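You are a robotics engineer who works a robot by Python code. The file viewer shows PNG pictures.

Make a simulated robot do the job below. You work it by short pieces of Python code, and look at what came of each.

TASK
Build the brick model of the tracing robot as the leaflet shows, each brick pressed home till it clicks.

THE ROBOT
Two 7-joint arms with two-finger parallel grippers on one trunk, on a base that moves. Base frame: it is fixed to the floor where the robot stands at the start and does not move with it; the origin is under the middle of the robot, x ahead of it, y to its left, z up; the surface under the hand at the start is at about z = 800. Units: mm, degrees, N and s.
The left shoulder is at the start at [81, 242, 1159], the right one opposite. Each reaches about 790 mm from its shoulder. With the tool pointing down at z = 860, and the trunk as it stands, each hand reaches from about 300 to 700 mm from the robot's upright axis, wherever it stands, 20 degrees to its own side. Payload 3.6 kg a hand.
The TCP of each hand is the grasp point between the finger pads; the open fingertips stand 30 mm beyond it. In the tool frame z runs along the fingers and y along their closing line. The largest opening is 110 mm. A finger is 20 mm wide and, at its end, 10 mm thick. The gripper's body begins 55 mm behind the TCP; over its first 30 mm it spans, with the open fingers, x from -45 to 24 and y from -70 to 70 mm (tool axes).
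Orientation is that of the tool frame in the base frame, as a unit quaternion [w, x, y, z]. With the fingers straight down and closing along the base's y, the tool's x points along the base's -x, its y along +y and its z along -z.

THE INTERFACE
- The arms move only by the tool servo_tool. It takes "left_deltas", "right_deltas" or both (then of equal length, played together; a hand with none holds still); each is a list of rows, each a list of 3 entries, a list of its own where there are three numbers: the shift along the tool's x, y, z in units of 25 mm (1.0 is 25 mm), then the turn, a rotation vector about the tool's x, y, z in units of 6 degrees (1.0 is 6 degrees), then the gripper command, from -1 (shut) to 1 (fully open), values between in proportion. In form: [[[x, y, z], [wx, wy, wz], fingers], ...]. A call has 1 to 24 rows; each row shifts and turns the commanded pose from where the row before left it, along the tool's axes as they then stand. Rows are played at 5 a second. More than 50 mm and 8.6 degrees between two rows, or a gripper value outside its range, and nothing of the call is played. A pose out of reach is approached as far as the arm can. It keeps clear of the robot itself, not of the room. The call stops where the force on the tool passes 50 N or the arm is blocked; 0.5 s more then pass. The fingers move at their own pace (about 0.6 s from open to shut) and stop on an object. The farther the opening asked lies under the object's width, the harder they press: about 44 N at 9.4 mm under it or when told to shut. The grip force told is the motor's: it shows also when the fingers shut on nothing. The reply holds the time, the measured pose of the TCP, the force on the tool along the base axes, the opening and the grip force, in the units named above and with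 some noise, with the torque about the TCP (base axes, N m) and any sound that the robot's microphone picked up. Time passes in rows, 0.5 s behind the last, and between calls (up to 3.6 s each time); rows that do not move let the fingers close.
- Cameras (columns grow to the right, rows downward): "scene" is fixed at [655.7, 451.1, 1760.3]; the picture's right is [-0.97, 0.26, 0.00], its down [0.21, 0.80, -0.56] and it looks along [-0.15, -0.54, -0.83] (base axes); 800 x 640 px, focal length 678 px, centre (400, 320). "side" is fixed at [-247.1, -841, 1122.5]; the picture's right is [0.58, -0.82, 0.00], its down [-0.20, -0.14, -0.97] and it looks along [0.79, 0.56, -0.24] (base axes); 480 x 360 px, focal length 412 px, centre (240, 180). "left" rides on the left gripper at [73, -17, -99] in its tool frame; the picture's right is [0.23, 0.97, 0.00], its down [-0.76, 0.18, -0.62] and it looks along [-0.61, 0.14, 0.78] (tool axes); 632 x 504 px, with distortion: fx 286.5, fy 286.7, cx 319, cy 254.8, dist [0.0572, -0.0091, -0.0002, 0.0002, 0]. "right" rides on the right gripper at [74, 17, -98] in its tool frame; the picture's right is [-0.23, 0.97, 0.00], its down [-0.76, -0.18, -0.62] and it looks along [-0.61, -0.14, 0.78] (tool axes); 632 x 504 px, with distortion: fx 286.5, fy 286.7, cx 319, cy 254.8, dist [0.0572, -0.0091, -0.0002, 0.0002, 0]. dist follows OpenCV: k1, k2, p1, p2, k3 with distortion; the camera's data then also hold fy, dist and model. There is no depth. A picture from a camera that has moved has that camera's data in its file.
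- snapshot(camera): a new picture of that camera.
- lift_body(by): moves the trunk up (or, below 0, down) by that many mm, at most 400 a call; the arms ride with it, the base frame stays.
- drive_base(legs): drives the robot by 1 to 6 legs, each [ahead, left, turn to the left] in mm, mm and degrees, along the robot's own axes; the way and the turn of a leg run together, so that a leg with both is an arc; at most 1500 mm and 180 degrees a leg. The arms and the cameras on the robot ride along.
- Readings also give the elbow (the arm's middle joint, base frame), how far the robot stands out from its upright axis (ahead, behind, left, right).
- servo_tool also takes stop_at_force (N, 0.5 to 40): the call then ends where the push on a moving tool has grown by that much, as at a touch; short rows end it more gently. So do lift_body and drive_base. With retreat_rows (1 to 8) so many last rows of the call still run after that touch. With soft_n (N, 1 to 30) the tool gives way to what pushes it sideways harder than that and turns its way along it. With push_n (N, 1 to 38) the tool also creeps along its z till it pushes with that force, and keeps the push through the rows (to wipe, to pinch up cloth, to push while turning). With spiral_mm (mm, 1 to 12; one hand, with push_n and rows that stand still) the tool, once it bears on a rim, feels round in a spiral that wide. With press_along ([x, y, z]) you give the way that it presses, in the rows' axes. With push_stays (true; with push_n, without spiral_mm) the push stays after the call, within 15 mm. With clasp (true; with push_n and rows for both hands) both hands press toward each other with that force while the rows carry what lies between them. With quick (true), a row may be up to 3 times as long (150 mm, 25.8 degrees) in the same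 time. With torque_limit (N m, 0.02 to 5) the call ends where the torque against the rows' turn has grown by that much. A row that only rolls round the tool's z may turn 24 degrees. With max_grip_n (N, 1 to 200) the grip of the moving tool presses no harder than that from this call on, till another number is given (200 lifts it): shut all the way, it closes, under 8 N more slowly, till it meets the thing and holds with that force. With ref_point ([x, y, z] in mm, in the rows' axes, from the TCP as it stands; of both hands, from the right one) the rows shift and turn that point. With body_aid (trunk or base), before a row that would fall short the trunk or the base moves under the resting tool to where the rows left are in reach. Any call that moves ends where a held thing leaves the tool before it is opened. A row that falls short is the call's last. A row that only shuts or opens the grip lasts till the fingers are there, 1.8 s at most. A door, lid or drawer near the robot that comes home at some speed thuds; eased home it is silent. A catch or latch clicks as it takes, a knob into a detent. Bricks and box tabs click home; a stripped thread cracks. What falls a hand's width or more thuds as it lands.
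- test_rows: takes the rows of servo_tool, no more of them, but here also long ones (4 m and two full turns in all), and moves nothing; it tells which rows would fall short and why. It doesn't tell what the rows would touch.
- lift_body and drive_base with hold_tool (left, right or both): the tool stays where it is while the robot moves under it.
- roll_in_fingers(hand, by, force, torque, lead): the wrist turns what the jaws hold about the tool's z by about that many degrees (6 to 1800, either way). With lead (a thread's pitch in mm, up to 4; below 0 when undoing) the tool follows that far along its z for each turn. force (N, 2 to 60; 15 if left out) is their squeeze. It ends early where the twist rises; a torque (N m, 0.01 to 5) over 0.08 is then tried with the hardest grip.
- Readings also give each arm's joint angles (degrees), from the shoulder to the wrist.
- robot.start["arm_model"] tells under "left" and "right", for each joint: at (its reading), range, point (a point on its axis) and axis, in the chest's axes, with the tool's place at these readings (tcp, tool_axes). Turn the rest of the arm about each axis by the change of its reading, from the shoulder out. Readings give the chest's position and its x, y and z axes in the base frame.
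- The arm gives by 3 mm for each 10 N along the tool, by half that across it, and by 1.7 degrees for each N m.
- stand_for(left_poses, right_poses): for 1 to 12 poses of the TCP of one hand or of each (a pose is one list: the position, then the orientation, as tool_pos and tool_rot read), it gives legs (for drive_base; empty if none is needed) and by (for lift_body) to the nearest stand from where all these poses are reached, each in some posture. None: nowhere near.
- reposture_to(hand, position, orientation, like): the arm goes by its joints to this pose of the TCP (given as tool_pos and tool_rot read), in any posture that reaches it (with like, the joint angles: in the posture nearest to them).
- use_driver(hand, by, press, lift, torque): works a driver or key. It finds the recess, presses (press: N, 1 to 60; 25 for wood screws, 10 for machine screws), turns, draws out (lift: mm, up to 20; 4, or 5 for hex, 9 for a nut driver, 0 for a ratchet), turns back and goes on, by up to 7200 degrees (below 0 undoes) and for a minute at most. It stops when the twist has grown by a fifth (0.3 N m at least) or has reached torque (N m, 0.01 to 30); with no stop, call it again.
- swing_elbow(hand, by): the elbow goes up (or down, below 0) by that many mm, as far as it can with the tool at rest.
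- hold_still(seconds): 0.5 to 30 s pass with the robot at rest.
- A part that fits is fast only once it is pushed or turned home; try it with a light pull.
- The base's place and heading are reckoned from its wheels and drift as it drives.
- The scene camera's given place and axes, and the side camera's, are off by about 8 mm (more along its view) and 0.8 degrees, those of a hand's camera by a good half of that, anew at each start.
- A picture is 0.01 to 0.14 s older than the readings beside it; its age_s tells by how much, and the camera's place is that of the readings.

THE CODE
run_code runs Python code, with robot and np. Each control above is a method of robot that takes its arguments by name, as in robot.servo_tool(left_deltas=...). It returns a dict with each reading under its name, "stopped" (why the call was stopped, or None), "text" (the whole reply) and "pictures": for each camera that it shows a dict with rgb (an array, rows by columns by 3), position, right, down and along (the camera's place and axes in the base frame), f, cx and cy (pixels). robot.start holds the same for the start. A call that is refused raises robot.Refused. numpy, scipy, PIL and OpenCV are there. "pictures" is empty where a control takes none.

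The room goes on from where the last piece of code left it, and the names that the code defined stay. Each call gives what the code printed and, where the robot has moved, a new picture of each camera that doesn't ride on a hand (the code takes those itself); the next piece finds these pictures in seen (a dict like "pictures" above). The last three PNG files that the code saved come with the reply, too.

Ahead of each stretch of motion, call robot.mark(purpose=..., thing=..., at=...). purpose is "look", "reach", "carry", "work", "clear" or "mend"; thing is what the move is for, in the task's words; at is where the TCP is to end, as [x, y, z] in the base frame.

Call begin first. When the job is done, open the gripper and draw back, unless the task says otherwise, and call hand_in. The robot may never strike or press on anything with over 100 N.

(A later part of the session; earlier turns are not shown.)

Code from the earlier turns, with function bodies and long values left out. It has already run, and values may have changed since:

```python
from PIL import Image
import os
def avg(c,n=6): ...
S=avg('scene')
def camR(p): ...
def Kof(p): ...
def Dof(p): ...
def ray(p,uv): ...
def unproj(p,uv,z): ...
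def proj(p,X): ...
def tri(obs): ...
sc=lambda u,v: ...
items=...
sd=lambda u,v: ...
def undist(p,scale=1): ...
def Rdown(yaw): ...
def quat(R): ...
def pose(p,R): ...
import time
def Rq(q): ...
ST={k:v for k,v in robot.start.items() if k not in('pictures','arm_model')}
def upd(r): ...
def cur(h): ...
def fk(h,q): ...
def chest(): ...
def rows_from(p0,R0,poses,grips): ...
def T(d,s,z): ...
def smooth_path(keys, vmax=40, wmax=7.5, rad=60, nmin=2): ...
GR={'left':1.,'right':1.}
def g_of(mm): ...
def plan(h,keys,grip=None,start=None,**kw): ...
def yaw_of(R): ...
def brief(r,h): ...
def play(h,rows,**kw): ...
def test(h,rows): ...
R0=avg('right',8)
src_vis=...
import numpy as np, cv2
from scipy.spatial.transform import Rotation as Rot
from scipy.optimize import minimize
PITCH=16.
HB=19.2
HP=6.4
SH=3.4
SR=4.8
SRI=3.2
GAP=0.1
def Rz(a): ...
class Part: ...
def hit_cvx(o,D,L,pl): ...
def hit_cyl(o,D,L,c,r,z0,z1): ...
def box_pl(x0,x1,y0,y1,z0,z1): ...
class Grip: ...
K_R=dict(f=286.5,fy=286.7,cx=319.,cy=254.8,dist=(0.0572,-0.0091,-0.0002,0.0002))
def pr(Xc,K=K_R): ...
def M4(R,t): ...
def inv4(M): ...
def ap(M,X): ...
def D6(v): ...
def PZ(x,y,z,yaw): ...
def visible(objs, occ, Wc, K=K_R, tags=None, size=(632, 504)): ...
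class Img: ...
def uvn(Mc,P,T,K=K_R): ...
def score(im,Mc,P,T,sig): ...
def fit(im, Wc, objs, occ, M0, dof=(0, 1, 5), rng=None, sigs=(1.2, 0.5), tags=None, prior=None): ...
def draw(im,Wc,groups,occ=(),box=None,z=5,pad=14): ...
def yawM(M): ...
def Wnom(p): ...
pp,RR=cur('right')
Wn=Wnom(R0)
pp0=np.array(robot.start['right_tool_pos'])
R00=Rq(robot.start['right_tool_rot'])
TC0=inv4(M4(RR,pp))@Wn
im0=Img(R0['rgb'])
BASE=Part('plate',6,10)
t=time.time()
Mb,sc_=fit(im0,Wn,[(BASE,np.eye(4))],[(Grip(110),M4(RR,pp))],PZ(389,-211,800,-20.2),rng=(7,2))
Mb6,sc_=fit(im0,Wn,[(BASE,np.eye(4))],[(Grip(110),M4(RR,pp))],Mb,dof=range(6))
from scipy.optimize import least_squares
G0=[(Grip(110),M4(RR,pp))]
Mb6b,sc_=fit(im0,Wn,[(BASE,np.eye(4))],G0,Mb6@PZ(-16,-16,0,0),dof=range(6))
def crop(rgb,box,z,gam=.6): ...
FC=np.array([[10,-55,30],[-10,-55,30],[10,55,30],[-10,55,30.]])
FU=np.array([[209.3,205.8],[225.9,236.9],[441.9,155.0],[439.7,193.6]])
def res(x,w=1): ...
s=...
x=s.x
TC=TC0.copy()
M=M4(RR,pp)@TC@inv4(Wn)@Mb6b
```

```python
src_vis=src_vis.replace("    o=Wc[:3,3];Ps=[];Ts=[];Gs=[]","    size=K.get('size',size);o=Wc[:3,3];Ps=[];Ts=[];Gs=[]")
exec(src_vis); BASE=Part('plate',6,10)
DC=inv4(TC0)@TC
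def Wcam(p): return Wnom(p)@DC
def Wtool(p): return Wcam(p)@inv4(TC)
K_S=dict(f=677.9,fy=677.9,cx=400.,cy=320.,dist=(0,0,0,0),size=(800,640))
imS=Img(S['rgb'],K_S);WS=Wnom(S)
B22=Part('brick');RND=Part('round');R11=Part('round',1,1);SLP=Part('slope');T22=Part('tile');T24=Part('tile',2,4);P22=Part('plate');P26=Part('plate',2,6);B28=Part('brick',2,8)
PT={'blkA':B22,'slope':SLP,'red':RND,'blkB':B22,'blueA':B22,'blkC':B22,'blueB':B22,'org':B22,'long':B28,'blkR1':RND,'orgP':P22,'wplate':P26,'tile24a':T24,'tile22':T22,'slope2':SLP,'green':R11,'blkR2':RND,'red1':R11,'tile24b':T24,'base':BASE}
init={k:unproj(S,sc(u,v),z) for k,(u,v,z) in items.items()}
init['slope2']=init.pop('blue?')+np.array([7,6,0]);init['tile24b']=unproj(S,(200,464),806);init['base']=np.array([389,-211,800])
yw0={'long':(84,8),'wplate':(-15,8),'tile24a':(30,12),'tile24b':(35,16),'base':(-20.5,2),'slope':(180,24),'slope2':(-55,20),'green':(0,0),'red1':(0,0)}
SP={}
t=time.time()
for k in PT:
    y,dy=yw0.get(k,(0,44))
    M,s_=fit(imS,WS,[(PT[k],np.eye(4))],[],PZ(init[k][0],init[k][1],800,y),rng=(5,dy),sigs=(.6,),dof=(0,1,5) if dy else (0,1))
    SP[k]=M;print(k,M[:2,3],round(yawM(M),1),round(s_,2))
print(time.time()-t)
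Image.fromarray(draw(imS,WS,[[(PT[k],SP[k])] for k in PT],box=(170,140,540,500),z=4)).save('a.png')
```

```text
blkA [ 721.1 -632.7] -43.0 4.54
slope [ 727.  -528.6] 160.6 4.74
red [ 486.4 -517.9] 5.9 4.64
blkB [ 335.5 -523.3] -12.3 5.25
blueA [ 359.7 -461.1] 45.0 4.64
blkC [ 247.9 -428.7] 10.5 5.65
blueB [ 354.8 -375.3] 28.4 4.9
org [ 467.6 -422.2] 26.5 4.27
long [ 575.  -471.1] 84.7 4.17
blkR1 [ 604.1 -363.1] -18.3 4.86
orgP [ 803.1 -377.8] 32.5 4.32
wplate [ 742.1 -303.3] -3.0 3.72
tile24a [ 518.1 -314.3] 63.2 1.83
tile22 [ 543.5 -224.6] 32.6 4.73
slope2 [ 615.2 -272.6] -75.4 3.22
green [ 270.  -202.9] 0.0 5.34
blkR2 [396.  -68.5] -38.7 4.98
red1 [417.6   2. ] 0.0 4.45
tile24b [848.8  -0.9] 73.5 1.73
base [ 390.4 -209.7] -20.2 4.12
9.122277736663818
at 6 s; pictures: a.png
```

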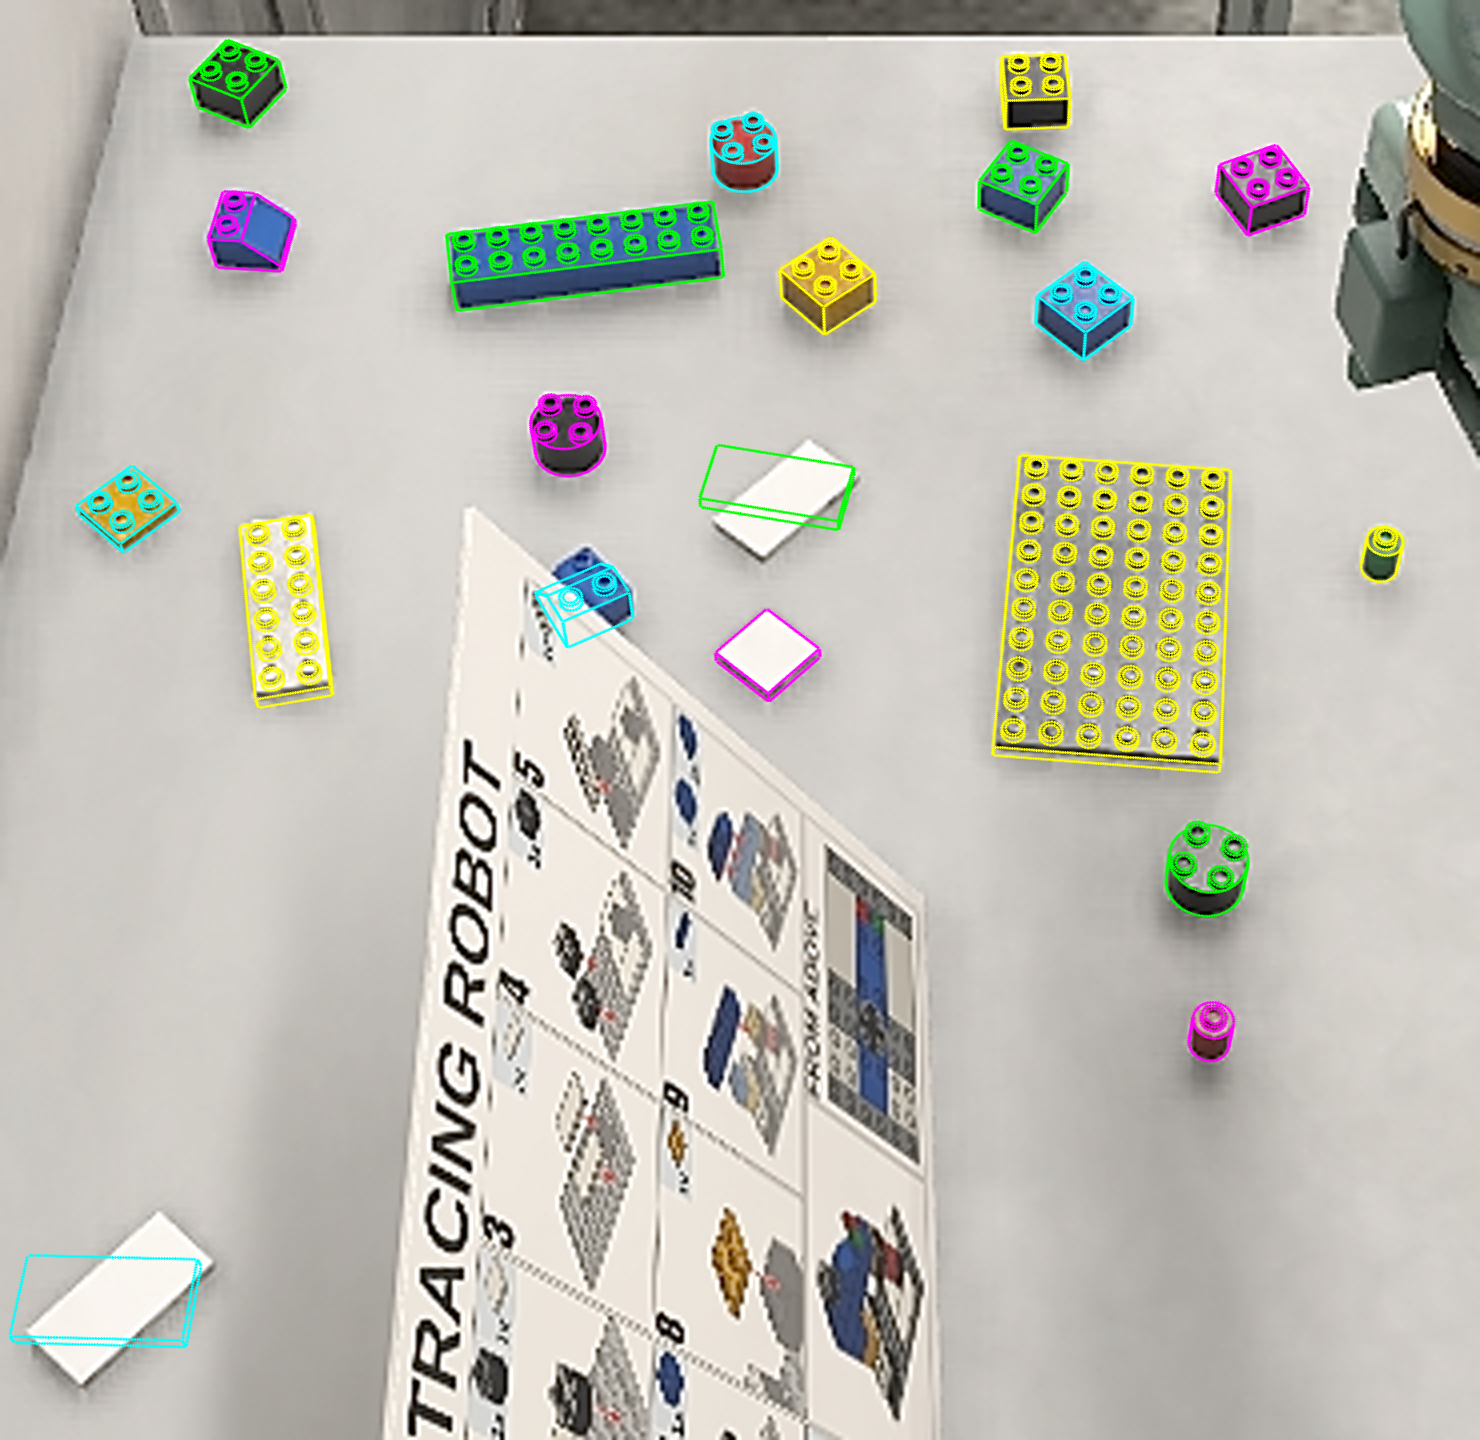

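```python
for k,y in(('tile24a',-58),('tile24b',-55)):
    SP[k],s_=fit(imS,WS,[(PT[k],np.eye(4))],[],PZ(init[k][0],init[k][1],800,y),rng=(5,12),sigs=(.6,));print(k,SP[k][:2,3],yawM(SP[k]),s_)
s1=unproj(S,sc(585,598),822.6);s2=unproj(S,sc(604,622),822.6);d=(s2-s1);d/=np.linalg.norm(d);n=np.array([-d[1],d[0],0]);n*=np.sign(n[0])
c=(s1+s2)/2+8*n;SP['slope2']=PZ(c[0],c[1],800,np.degrees(np.arctan2(n[1],n[0])));print(SP['slope2'][:2,3],yawM(SP['slope2']))
W0=Wcam(R0);G0=[(Grip(110),Wtool(R0))];ZT=797.5
RP={}
for k in['blkB','blueA','blueB','org','red','long','blkR1','tile24a','slope2','base']:
    M0=SP[k].copy();M0[:3,3]+=[-8,-15,0];M0[2,3]=ZT
    RP[k],s_=fit(im0,W0,[(PT[k],np.eye(4))],G0,M0,rng=(7,4));print(k,RP[k][:2,3],round(yawM(RP[k]),1),RP[k][:2,3]-SP[k][:2,3],round(s_,2))
Image.fromarray(draw(im0,W0,[[(PT[k],RP[k])] for k in RP],G0,box=(170,0,632,300),z=3)).save('a.png')
```

```text
tile24a [ 515.8 -305.3] -57.166357652604816 4.690387069155192
tile24b [842.8  -0.1] -56.14579062945912 4.830162247369286
[ 615.5 -271.4] 19.92403392334201
blkB [ 323.5 -545.2] -11.6 [-12.  -21.9] 3.69
blueA [ 348.6 -481.6] 44.1 [-11.1 -20.5] 3.38
blueB [ 344.8 -393.3] 27.1 [ -9.9 -18. ] 3.08
org [ 458.3 -442.3] 26.6 [ -9.3 -20.2] 3.21
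red [ 476.4 -540.7] 5.6 [-10.  -22.9] 3.64
long [ 566.  -493.1] 84.2 [ -8.9 -22.1] 3.09
blkR1 [ 596.8 -382.2] -23.5 [ -7.3 -19. ] 3.82
tile24a [ 510.9 -320.8] -57.5 [ -4.9 -15.6] 3.28
slope2 [ 608.9 -288.4] 25.7 [ -6.6 -17. ] 3.75
base [ 381.5 -227. ] -20.7 [ -8.9 -17.3] 3.04
at 6 s; pictures: a.png
```

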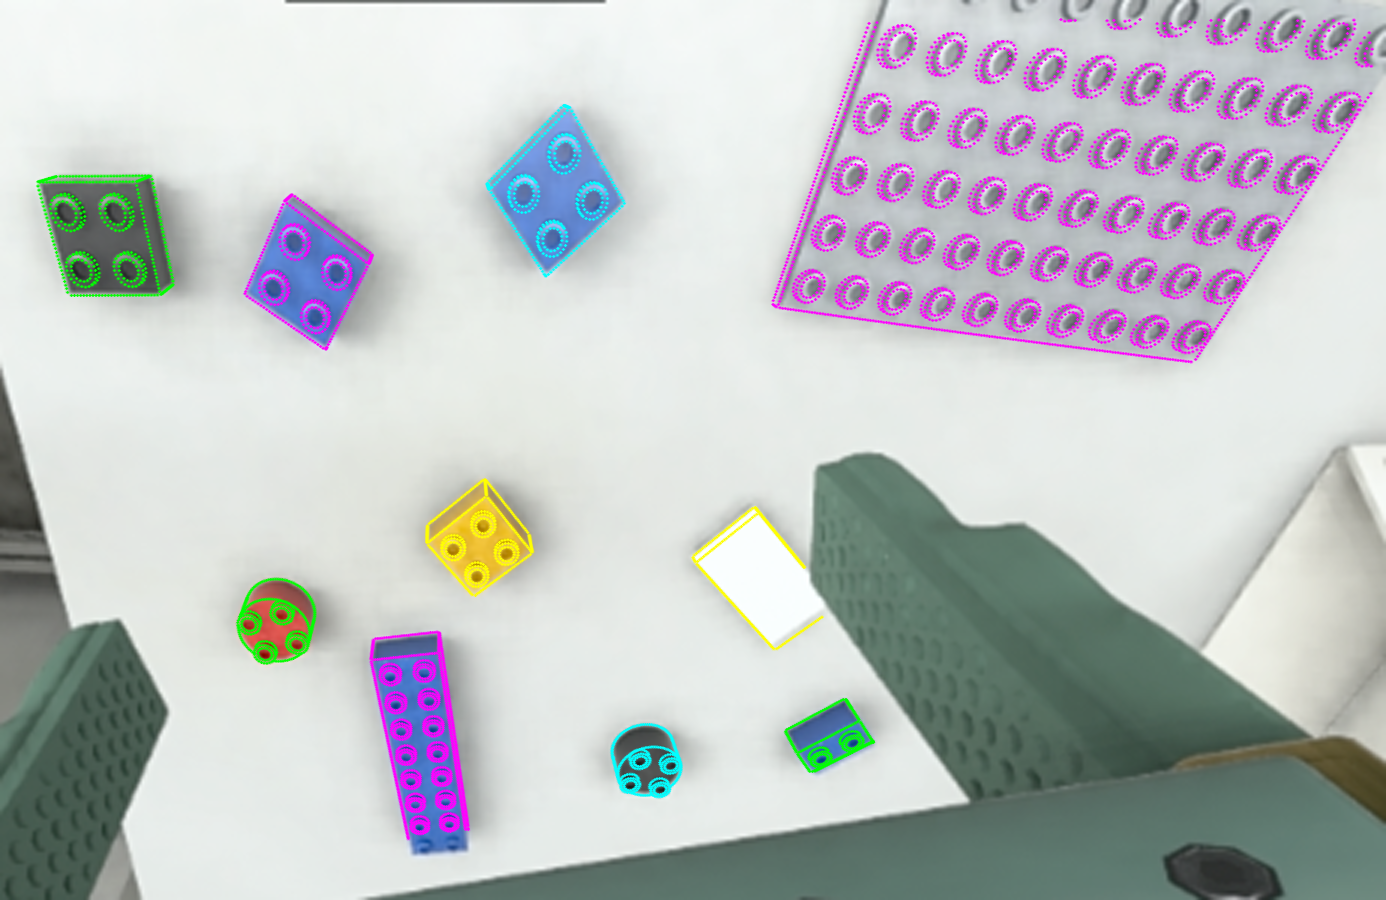

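```python
ks=[k for k in RP if k!='base']
A=np.array([[SP[k][0,3],SP[k][1,3],1] for k in ks]+[[SP['base'][0,3],SP['base'][1,3],1]]);B=np.array([RP[k][:2,3] for k in ks]+[[381.6,-225.6]])
AF=np.linalg.lstsq(A,B,rcond=None)[0];print(np.round(A@AF-B,1).T)
WP={}
for k in SP:
    xy=np.r_[SP[k][:2,3],1]@AF; WP[k]=PZ(xy[0],xy[1],ZT,yawM(RP[k]) if k in RP else yawM(SP[k])-.4)
print({k:(np.round(M[:2,3]).tolist(),round(yawM(M))) for k,M in WP.items()})
CMD={'right':(np.array([368.7,-434.2,1063.3]),Rdown(0)),'left':(np.array([330.5,329.1,1090.]),Rdown(0))}
def apply_rows(pR,rows):
    p,R=pR
    for a,w,g in rows:
        p=p+R@np.array(a)*25;R=R@Rot.from_rotvec(np.radians(np.array(w)*6)).as_matrix()
    return p,R
def play(h,rows,**kw):
    for i in range(0,len(rows),24):
        ch=rows[i:i+24]
        r=upd(robot.servo_tool(**{h+'_deltas':ch},**kw)); GR[h]=ch[-1][2]
        CMD[h]=apply_rows(CMD[h],ch)
        brief(r,h)
        if r['stopped'] or 'push_n' in kw:
            CMD[h]=cur(h); break
    return r
def still(n,g): return [[[0.,0.,0.],[0.,0.,0.],float(g)] for _ in range(n)]
def mk(h,keys,grip=None,settle=0,**kw):
    rows=plan(h,keys,grip,start=CMD[h],**kw); return rows+still(settle,rows[-1][2])
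VIEWS={}
def look(name,n=3):
    q=avg('right',n);q['im']=Img(q['rgb']);q['read']=M4(cur('right')[1],cur('right')[0]);q['open']=ST['right_opening'];q['cmd']=M4(CMD['right'][1],CMD['right'][0]);q['q']=ST['right_joint angles']
    VIEWS[name]=q;Wt=Wtool(q)
    print(name,'tool(cam)',Wt[:3,3],'yaw %.2f'%yaw_of(Wt),np.round(Wt[:2,2]*57.3,2),'-read',Wt[:3,3]-q['read'][:3,3],'-cmd',Wt[:3,3]-q['cmd'][:3,3])
    return q
def occG(q): return [(Grip(q['open']),Wtool(q))]
def save(a,n='a.png'): Image.fromarray(a).save(n)
tgt=np.r_[WP['blkR2'][:2,3],888]
rows=mk('right',[(tgt,Rdown(0))],g_of(62),settle=2);print(test('right',rows))
robot.mark(purpose='reach',thing='black round brick',at=[float(tgt[0]),float(tgt[1]),835.])
r=play('right',rows);print(ST['right_joint angles'],ST['right_elbow'],ST['chest position'])
q=look('h1');save(cv2.resize(q['rgb'][:360],None,fx=2.4,fy=2.4,interpolation=cv2.INTER_CUBIC))
```

```text
[[ 0.1  0.2 -0.2  0.1 -0.1  0.5  0.3 -2.5  0.7  0.9]
 [-0.1 -0.1 -0.5  0.1  0.5  0.5  0.  -1.8  0.2  1.2]]
{'blkA': ([713.0, -659.0], -43), 'slope': ([720.0, -552.0], 160), 'red': ([476.0, -540.0], 6), 'blkB': ([324.0, -545.0], -12), 'blueA': ([349.0, -482.0], 44), 'blkC': ([236.0, -448.0], 10), 'blueB': ([345.0, -394.0], 27), 'org': ([458.0, -442.0], 27), 'long': ([566.0, -493.0], 84), 'blkR1': ([597.0, -382.0], -24), 'orgP': ([798.0, -398.0], 32), 'wplate': ([737.0, -321.0], -3), 'tile24a': ([508.0, -323.0], -57), 'tile22': ([537.0, -240.0], 32), 'slope2': ([610.0, -288.0], 26), 'green': ([261.0, -217.0], 0), 'blkR2': ([390.0, -80.0], -39), 'red1': ([412.0, -8.0], 0), 'tile24b': ([843.0, -11.0], -57), 'base': ([383.0, -224.0], -21)}
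14 rows: every row is in reach
t=8.9 right p=[388.7 -79.6 888.2] yaw=-0.0 z=[-0.1 -0.2] F=[-0.3, 0.7, 0.6] T=[0.0, 0.03, -0.02] open=62.0 gf=0.1 stopped=None ["right joints allow a turn about the tool's z of: [40.0, -320.0]"]
[66.3, 25.5, -69.7, 118.4, 116.7, -137.1, 135.4] [330.4, -352.1, 1005.3] [61.1, 0.3, 1161.3]
h1 tool(cam) [390.  -76.3 887.3] yaw 0.06 [-0.2 -0.1] -read [ 1.3  3.3 -0.9] -cmd [ 0.3  3.5 -0.7]
at 9 s; pictures: scene, side, a.png
```

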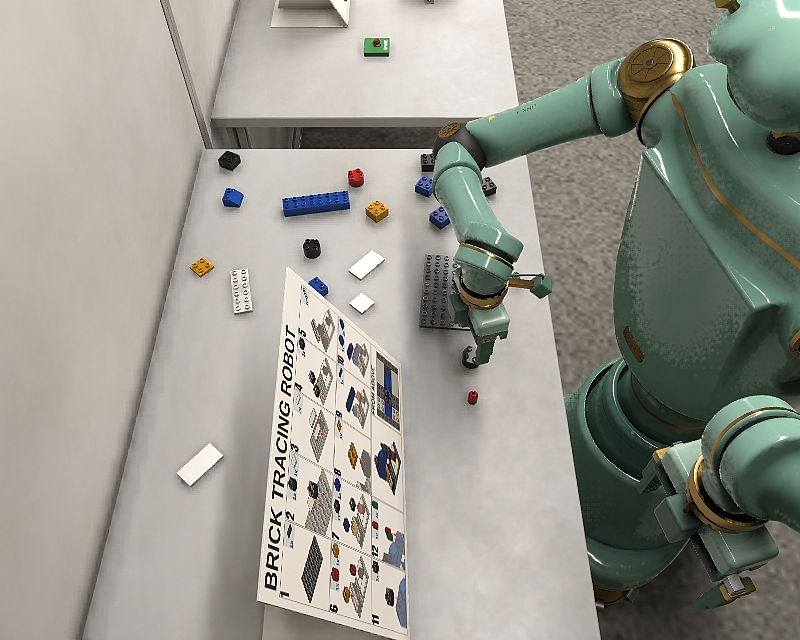

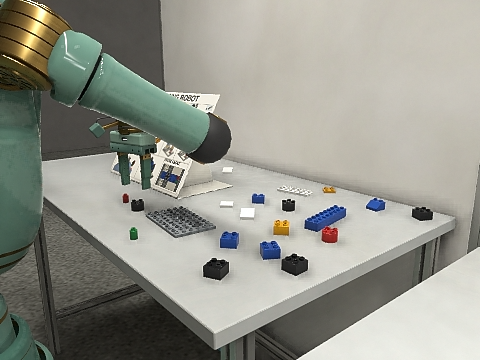

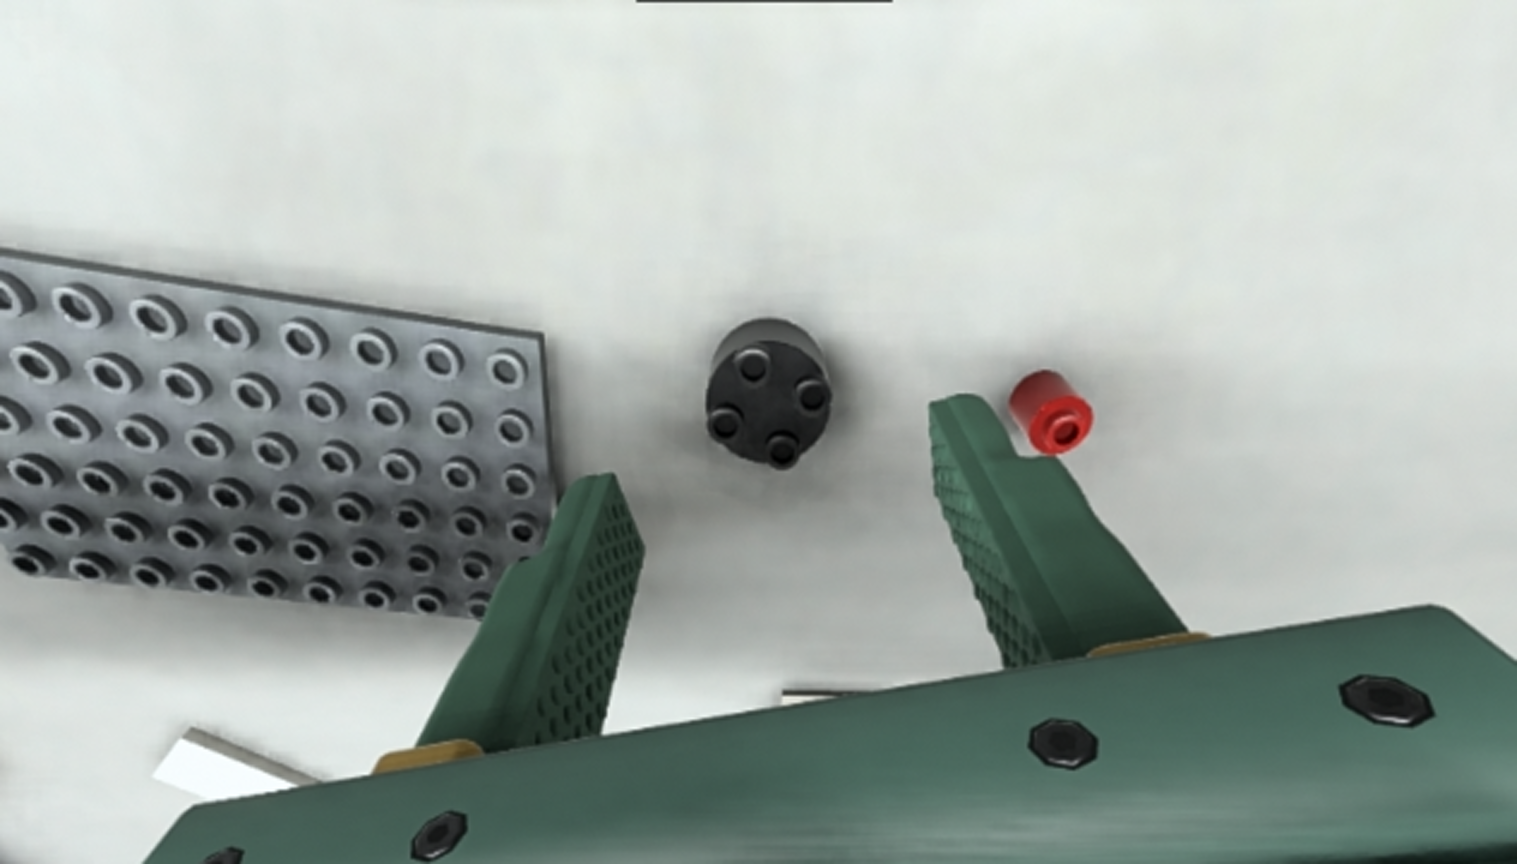

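```python
q=VIEWS['h1'];W=Wcam(q);oc=occG(q);I4=np.eye(4)
def pm(M,n=''): print(n,np.round(M[:3,3],2).tolist(),'yaw %.2f'%yawM(M),'tilt',np.round(M[:2,2]*57.3,2).tolist())
Mb,s_=fit(q['im'],W,[(BASE,I4)],oc,PZ(381.6,-225.6,ZT,-20.6),rng=(5,1));pm(Mb,s_)
Mb,s_=fit(q['im'],W,[(BASE,I4)],oc,Mb,dof=range(6));pm(Mb,s_)
Mr,s_=fit(q['im'],W,[(RND,I4)],oc,WP['blkR2'],rng=(6,8));pm(Mr,s_)
Mr4,s_=fit(q['im'],W,[(RND,I4)],oc,Mr,dof=(0,1,2,5));pm(Mr4,s_)
M1,s_=fit(q['im'],W,[(R11,I4)],oc,WP['red1'],rng=(6,0),dof=(0,1));pm(M1,s_)
# profile of edge response against stud radius / height
Ci=inv4(W)@Mb;th=np.arange(48)*2*np.pi/48
cs=[c for c in BASE.studs if c[1]>0 and c[0]<10]
for z in(HP+SH,):
    out=[]
    for rr in np.arange(2,6.1,.2):
        P=np.array([[c[0]+rr*np.cos(t),c[1]+rr*np.sin(t),z] for c in cs for t in th]);Tt=np.array([[-np.sin(t),np.cos(t),0] for c in cs for t in th])
        out.append((round(rr,1),round(score(q['im'],Ci,P,Tt,.3),2)))
    print(out)
save(draw(q['im'],W,[[(BASE,Mb)]],oc,box=(90,110,240,260),z=9))
save(draw(q['im'],W,[[(RND,Mr)],[(R11,M1)]],oc,z=8),'b.png')
```

```text
3.8051612409576734 [382.66, -223.06, 797.5] yaw -20.67 tilt [0.0, 0.0]
3.8542171249478416 [382.81, -223.62, 796.81] yaw -20.71 tilt [0.1, 0.04]
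3.5823107710341753 [390.35, -77.94, 797.5] yaw -39.35 tilt [0.0, 0.0]
3.807080970019879 [391.53, -78.19, 794.11] yaw -39.10 tilt [0.0, 0.0]
3.7226910301482627 [412.7, -7.4, 797.5] yaw -0.40 tilt [0.0, 0.0]
[(np.float64(2.0), np.float64(2.71)), (np.float64(2.2), np.float64(3.58)), (np.float64(2.4), np.float64(4.49)), (np.float64(2.6), np.float64(5.12)), (np.float64(2.8), np.float64(5.38)), (np.float64(3.0), np.float64(5.25)), (np.float64(3.2), np.float64(4.76)), (np.float64(3.4), np.float64(3.97)), (np.float64(3.6), np.float64(3.01)), (np.float64(3.8), np.float64(2.24)), (np.float64(4.0), np.float64(2.33)), (np.float64(4.2), np.float64(2.93)), (np.float64(4.4), np.float64(3.45)), (np.float64(4.6), np.float64(3.67)), (np.float64(4.8), np.float64(3.54)), (np.float64(5.0), np.float64(3.14)), (np.float64(5.2), np.float64(2.68)), (np.float64(5.4), np.float64(2.28)), (np.float64(5.6), np.float64(1.99)), (np.float64(5.8), np.float64(1.83)), (np.float64(6.0), np.float64(1.79))]
at 9 s; pictures: a.png, b.png
```

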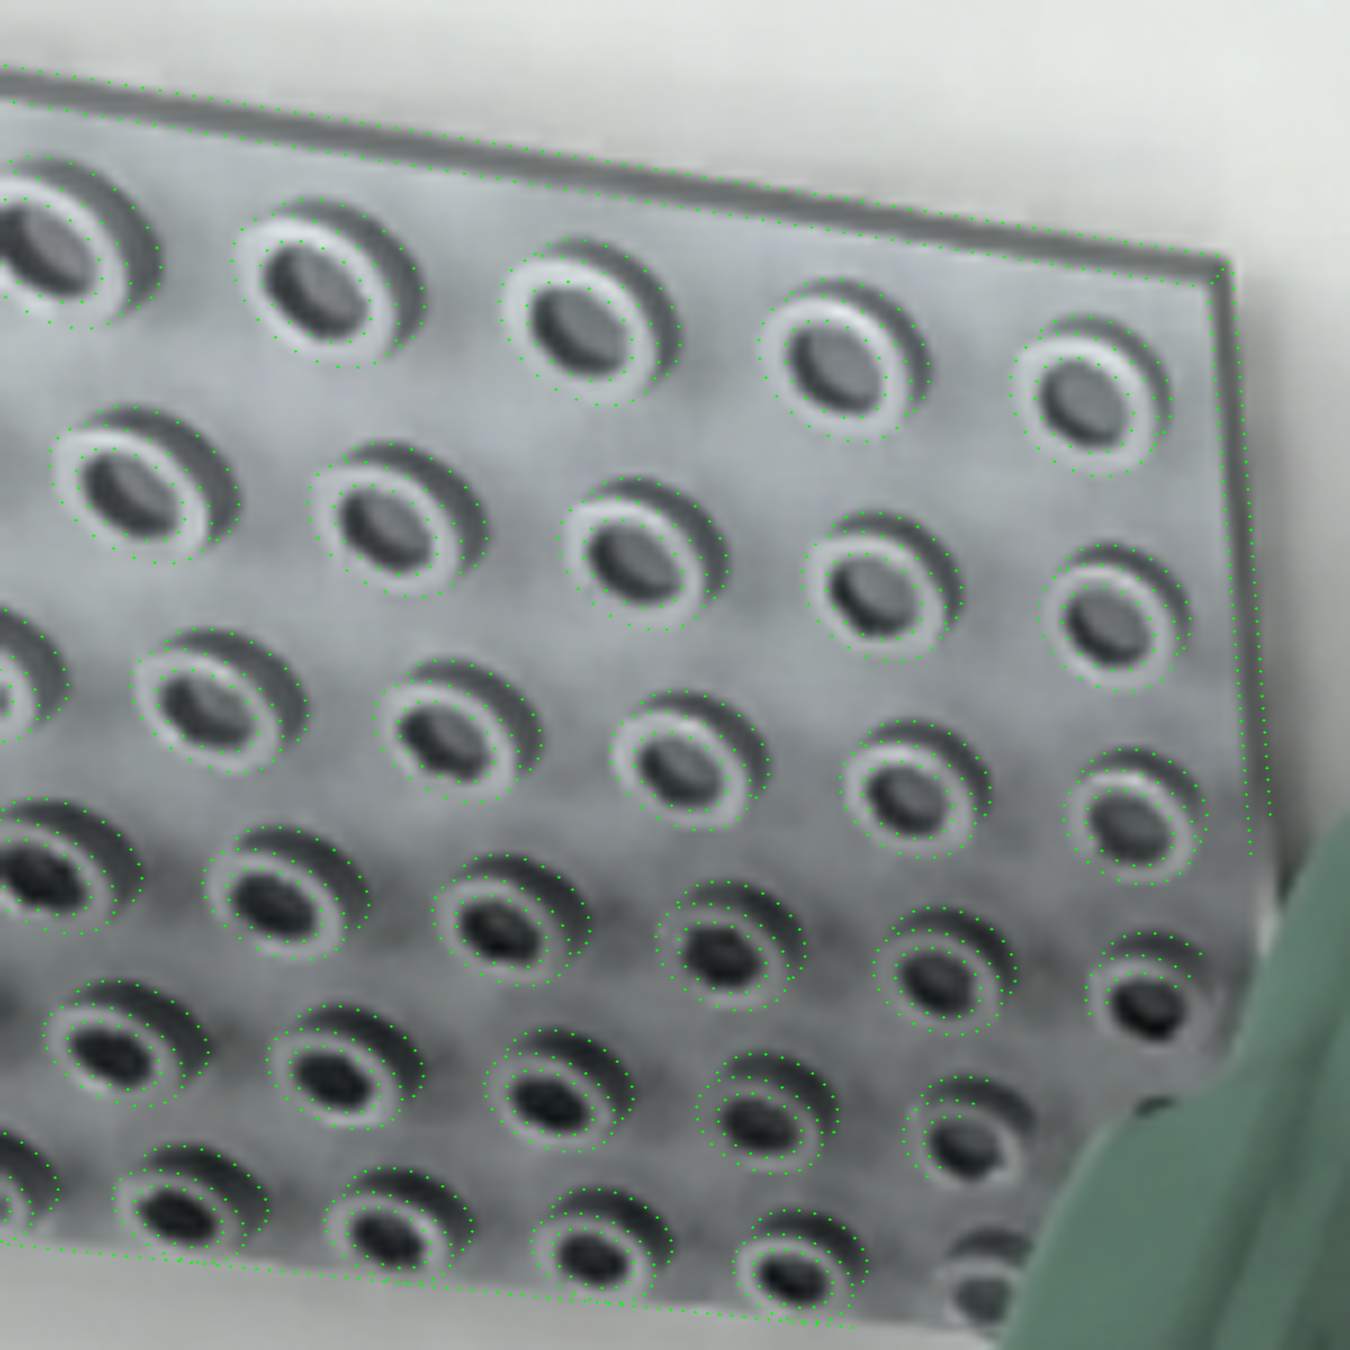

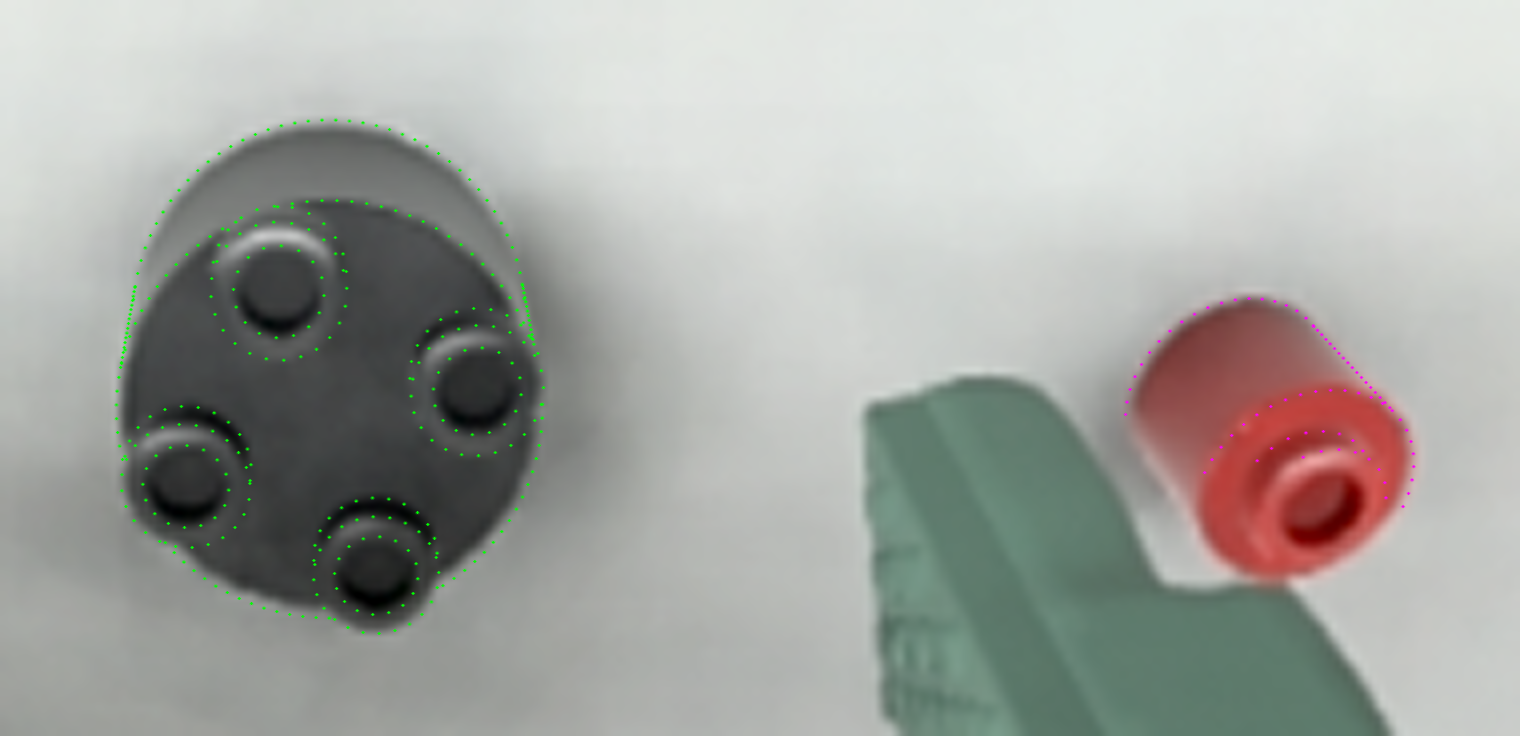

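```python
src_vis=src_vis.replace('SR=4.8; SRI=3.2; GAP=0.1','SR=4.65; SRI=2.85; GAP=0.25')
def remodel():
    global BASE,B22,RND,R11,SLP,T22,T24,P22,P26,B28,PT
    exec(src_vis,globals())
    BASE=Part('plate',6,10);B22=Part('brick');RND=Part('round');R11=Part('round',1,1);SLP=Part('slope');T22=Part('tile');T24=Part('tile',2,4);P22=Part('plate');P26=Part('plate',2,6);B28=Part('brick',2,8)
    PT={'blkA':B22,'slope':SLP,'red':RND,'blkB':B22,'blueA':B22,'blkC':B22,'blueB':B22,'org':B22,'long':B28,'blkR1':RND,'orgP':P22,'wplate':P26,'tile24a':T24,'tile22':T22,'slope2':SLP,'green':R11,'blkR2':RND,'red1':R11,'tile24b':T24,'base':BASE}
remodel()
save(np.hstack([crop(q['rgb'],(225,185,285,265),12,.8),crop(q['rgb'],(375,155,435,235),12,.8)]),'b.png')
F=FC.copy();F[:,0]*=.946;F[:,1]*=62/110;print(pr(ap(inv4(TC),F)))
```

```text
[[255.8 196.1]
 [268.9 228.3]
 [385.7 167.6]
 [388.7 204.3]]
at 9 s; pictures: b.png
```

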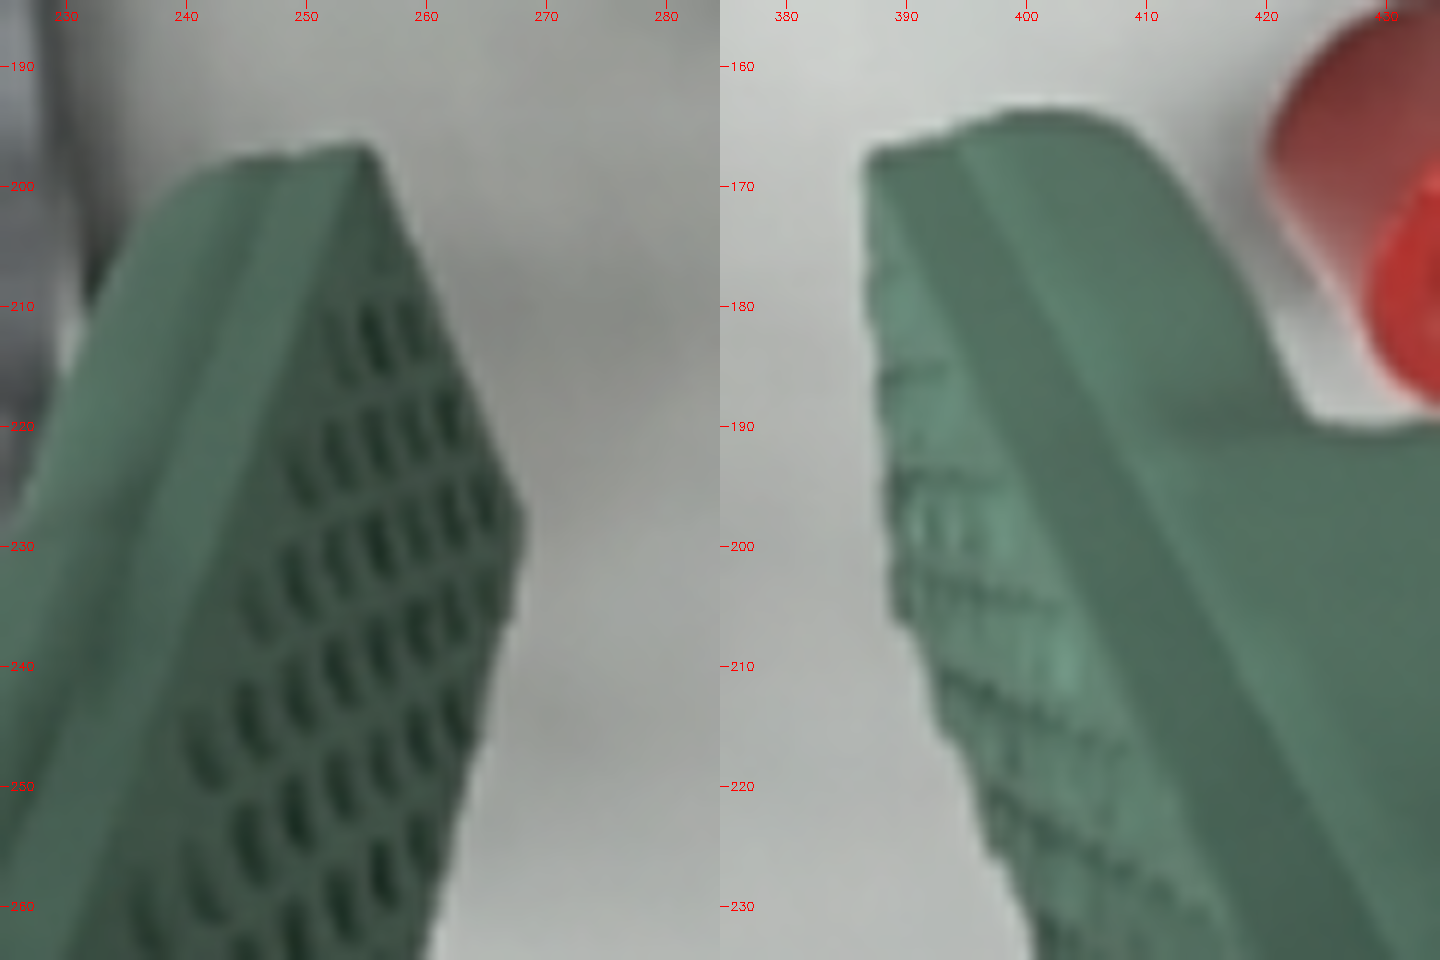

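```python
FU2=np.array([[255.3,196.2],[268.3,228.0],[386.3,167.3],[388.9,205.]])
def mkTC(x):
    TC=TC0.copy();TC[:3,3]+=x[:3];TC[:3,:3]=TC[:3,:3]@Rot.from_rotvec(np.radians(x[3:6])).as_matrix();return TC
def res(x):
    TC=mkTC(x);o=[]
    for op,U in((110,FU),(62,FU2)):
        F=FC.copy();F[:,0]*=1+x[6]/10;F[:,1]=np.sign(F[:,1])*(op+x[7])/2
        o.append((pr(ap(inv4(TC),F))-U).ravel()/.3)
    return np.r_[np.concatenate(o),x[3:6]/.45,x[6]/.5,x[7]/1.]
s=least_squares(res,np.zeros(8));print(np.round(s.x,2).tolist(),np.round(s.fun,1))
TC=mkTC(s.x);DC=inv4(TC0)@TC;print(TC[:3,3])
R0['im']=im0;R0['open']=110;VIEWS['h0']=R0
for n in('h0','h1'):
    q=VIEWS[n];W=Wcam(q);oc=occG(q)
    M0=PZ(382.6,-223.6,797,-20.7) if n=='h1' else W@inv4(Wn)@Mb6b
    Mb,s_=fit(q['im'],W,[(BASE,I4)],oc,M0,rng=(2,0),dof=range(6));pm(Mb,s_)
Mr,s_=fit(q['im'],W,[(RND,I4)],oc,PZ(390,-78,Mb[2,3],-39),rng=(3,0));pm(Mr,s_)
Mr4,s_=fit(q['im'],W,[(RND,I4)],oc,Mr,dof=(0,1,2,5));pm(Mr4,s_)
```

```text
[-10.01, -5.09, 1.7, -0.1, 0.24, -0.09, -0.42, 0.92] [-0.3 -0.2 -0.2 -0.5 -0.5 -0.3  0.7  1.3 -0.  -0.4  0.7  1.4 -0.8  0.8  0.5 -2.2 -0.2  0.5 -0.2 -0.8  0.9]
[ 66.3  13.1 -96.9]
3.543502000287835 [380.97, -226.09, 798.24] yaw -20.59 tilt [0.17, 0.36]
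4.036935072396297 [382.24, -223.4, 798.17] yaw -20.69 tilt [0.09, 0.1]
3.7613538900985897 [389.87, -77.9, 798.17] yaw -39.27 tilt [0.0, 0.0]
3.8139055422172596 [390.56, -78.1, 796.18] yaw -39.21 tilt [0.0, 0.0]
at 9 s; pictures: none, as the robot has not moved
```

```python
ZT=798.2
def to_cmd(q,Wt_target):
    # commanded pose that brings the tool (as the camera sees it in view q) to the target
    Wt=Wtool(q);C=q['cmd']
    R=Wt_target[:3,:3]@Wt[:3,:3].T@C[:3,:3]
    return C[:3,3]+Wt_target[:3,3]-Wt[:3,3],R
q=VIEWS['h1']
p,R=to_cmd(q,M4(Rdown(0),[Mr[0,3],Mr[1,3],ZT+30+6.5]))
rows=mk('right',[(p,R)],g_of(48),vmax=22)+still(1,g_of(48))+still(3,-1)
print(test('right',rows))
r=play('right',rows)
q=look('g1');W=Wcam(q);oc=occG(q)
Mb,s_=fit(q['im'],W,[(BASE,I4)],oc,Mb,rng=(3,0),dof=range(6));pm(Mb,s_)
Mr2,s_=fit(q['im'],W,[(RND,I4)],oc,Mr,rng=(3,4));pm(Mr2,s_);pm(inv4(Wtool(q))@Mr2)
save(draw(q['im'],W,[[(BASE,Mb)],[(RND,Mr2)]],oc,box=(0,90,480,340),z=3))
```

```text
8 rows: every row is in reach
t=11.2 right p=[387.6 -81.7 834.3] yaw=0.1 z=[0.2 0.2] F=[0.3, 0.0, 0.6] T=[0.0, 0.01, 0.02] open=30.6 gf=44.3 stopped=None ["right joints allow a turn about the tool's z of: [50.0, -310.0]"]
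g1 tool(cam) [388.8 -80.1 834.5] yaw 0.11 [0.1 0.3] -read [1.2 1.6 0.2] -cmd [-0.8  1.4 -0.9]
3.76869659379891 [382.59, -223.54, 799.53] yaw -20.66 tilt [0.05, 0.05]
3.323793554113666 [390.67, -80.09, 798.17] yaw -39.20 tilt [0.0, 0.0]
 [-1.83, -0.2, 36.34] yaw -140.69 tilt [-0.11, 0.26]
at 11 s; pictures: scene, side, a.png
```

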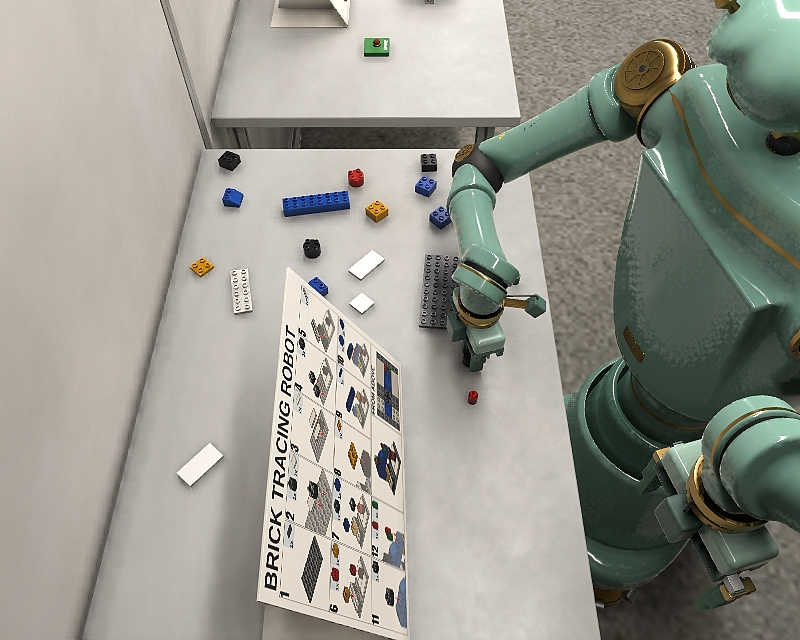

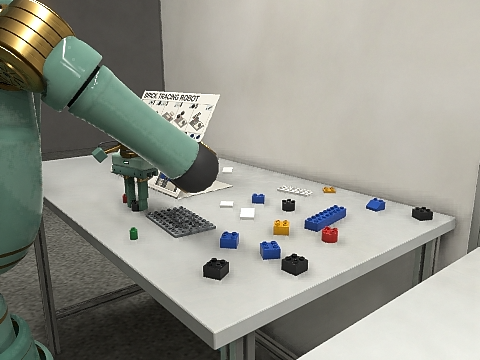

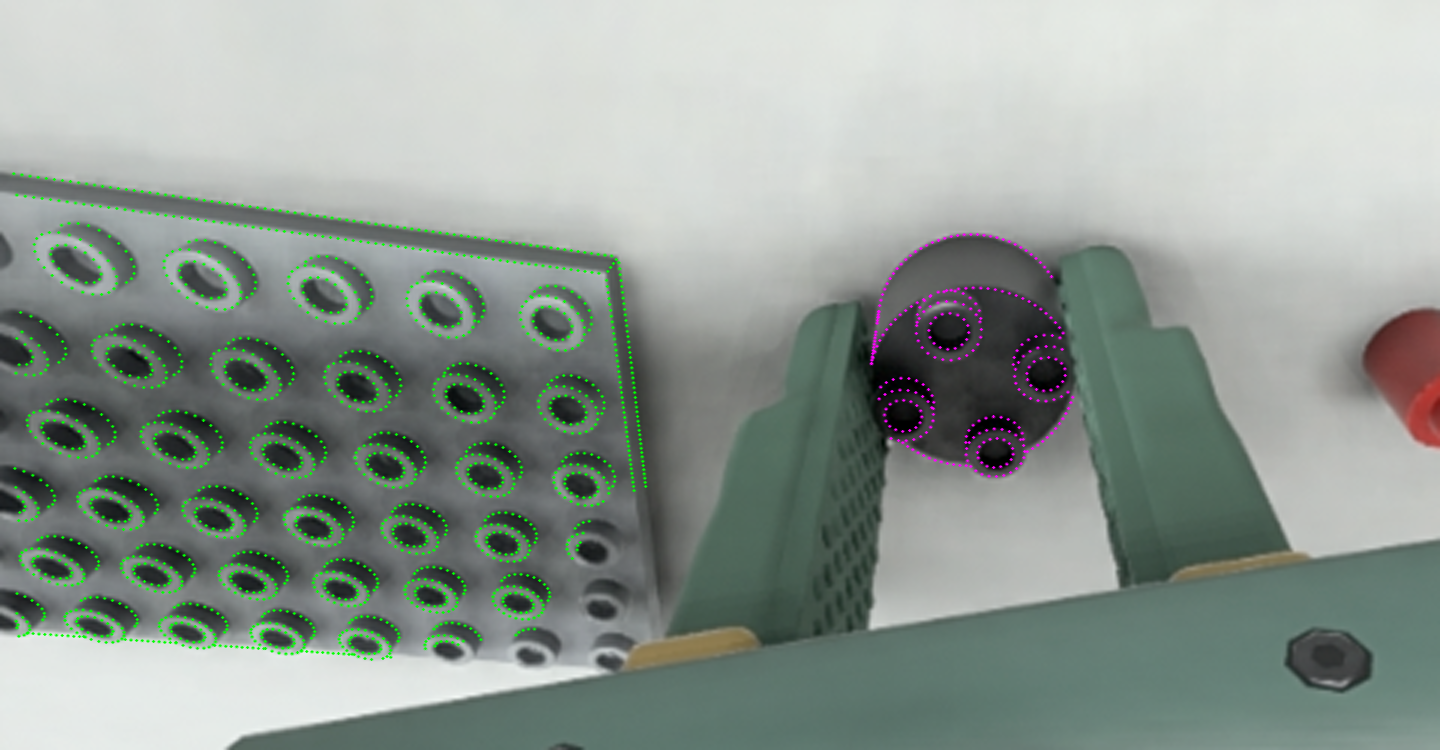

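```python
print(ST['right_elbow'],ST['right_joint angles'],ST['chest position'])
q=VIEWS['g1'];W=Wcam(q)
Mr2,s_=fit(q['im'],W,[(RND,I4)],occG(q),PZ(390,-80,799.5,-39.2),rng=(2,2));pm(Mr2,s_)
HELD=inv4(Wtool(q))@Mr2;pm(HELD)
TG={'blkR2':PZ(0,-48,6.4,0),'tile22':PZ(0,-16,6.4,0),'tile24a':PZ(32,-32,6.4,0),'tile24b':PZ(-32,-32,6.4,0),
 'blkB':PZ(32,48,6.4,0),'blkC':PZ(-32,48,6.4,0),'wplate':PZ(0,48,25.6,90),'red':PZ(0,-48,25.6,0),'org':PZ(0,48,32,0),
 'blkA':PZ(0,-48,44.8,0),'blueA':PZ(0,48,51.2,0),'orgP':PZ(0,-48,64,0),'long':PZ(0,0,70.4,0),'blueB':PZ(0,16,89.6,0),
 'slope':PZ(0,48,89.6,90),'slope2':PZ(0,-16,89.6,-90),'blkR1':PZ(0,16,108.8,0),'red1':PZ(8,-56,89.6,0),'green':PZ(-8,-56,89.6,0)}
BUILT=[]
def model(): return [(BASE,I4)]+[(PT[k],TG[k]) for k in BUILT]
def flat(M): return PZ(M[0,3],M[1,3],M[2,3],yawM(M))
MB=flat(Mb)
Wt=MB@TG['blkR2']@PZ(0,0,SH+5,0)@inv4(HELD)
p,R=to_cmd(q,Wt);print(p,yaw_of(R))
p0,R0c=CMD['right']
rows=mk('right',[(p0+[0,0,40],R0c),(p+[0,0,24],R),(p,R)],-1,settle=2,rad=30);print(test('right',rows))
robot.mark(purpose='carry',thing='black round brick',at=[float(x) for x in p-[0,0,SH+5]])
r=play('right',rows);print(ST['right_elbow'],ST['right_joint angles'],ST['chest position'])
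q=look('p1');W=Wcam(q);oc=occG(q)
Mh=Wtool(q)@HELD
Mb,s_=fit(q['im'],W,model(),oc+[(RND,Mh)],MB,rng=(4,1),dof=range(6));pm(Mb,s_)
Mh2,s_=fit(q['im'],W,[(RND,I4)],oc,Mh);pm(inv4(Wtool(q))@Mh2,s_)
pm(inv4(Mb@TG['blkR2'])@Mh,'held rel target');pm(inv4(Mb@TG['blkR2'])@Mh2,'held rel target')
save(draw(q['im'],W,[[(BASE,Mb)],[(RND,Mh2)]],oc,box=(180,30,632,330),z=3))
```

```text
[296.9, -346.2, 955.2] [54.4, 24.9, -65.8, 115.7, 103.8, -136.0, 127.0] [61.2, 0.4, 1160.9]
3.2872180970244207 [389.97, -79.97, 799.5] yaw -39.26 tilt [0.0, 0.0]
 [-1.13, -0.07, 35.01] yaw -140.63 tilt [-0.11, 0.26]
[ 365.3 -270.3  850.3] 18.53356405751452
10 rows: every row is in reach
t=13.3 right p=[ 365.8 -270.2  849.2] yaw=18.6 z=[0. 0.] F=[0.1, 1.0, -0.4] T=[0.01, 0.02, 0.03] open=30.6 gf=43.5 stopped=None ["right joints allow a turn about the tool's z of: [90.0, -270.0]"]
[179.2, -488.1, 992.1] [33.6, 55.2, -38.2, 129.7, 105.6, -128.8, 82.3] [61.2, 0.3, 1160.9]
p1 tool(cam) [ 366.  -269.6  849. ] yaw 18.60 [-0.2  0. ] -read [ 0.2  0.6 -0.2] -cmd [ 0.6  0.6 -1.3]
3.4379622659385576 [382.01, -224.08, 798.27] yaw -20.61 tilt [0.21, 0.03]
2.87443618951111 [-1.19, 0.03, 35.01] yaw -141.02 tilt [-0.11, 0.26]
held rel target [1.77, 0.3, 9.23] yaw -0.16 tilt [-0.09, 0.21]
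held rel target [1.75, 0.42, 9.23] yaw 0.24 tilt [-0.09, 0.21]
at 13 s; pictures: scene, side, a.png
```

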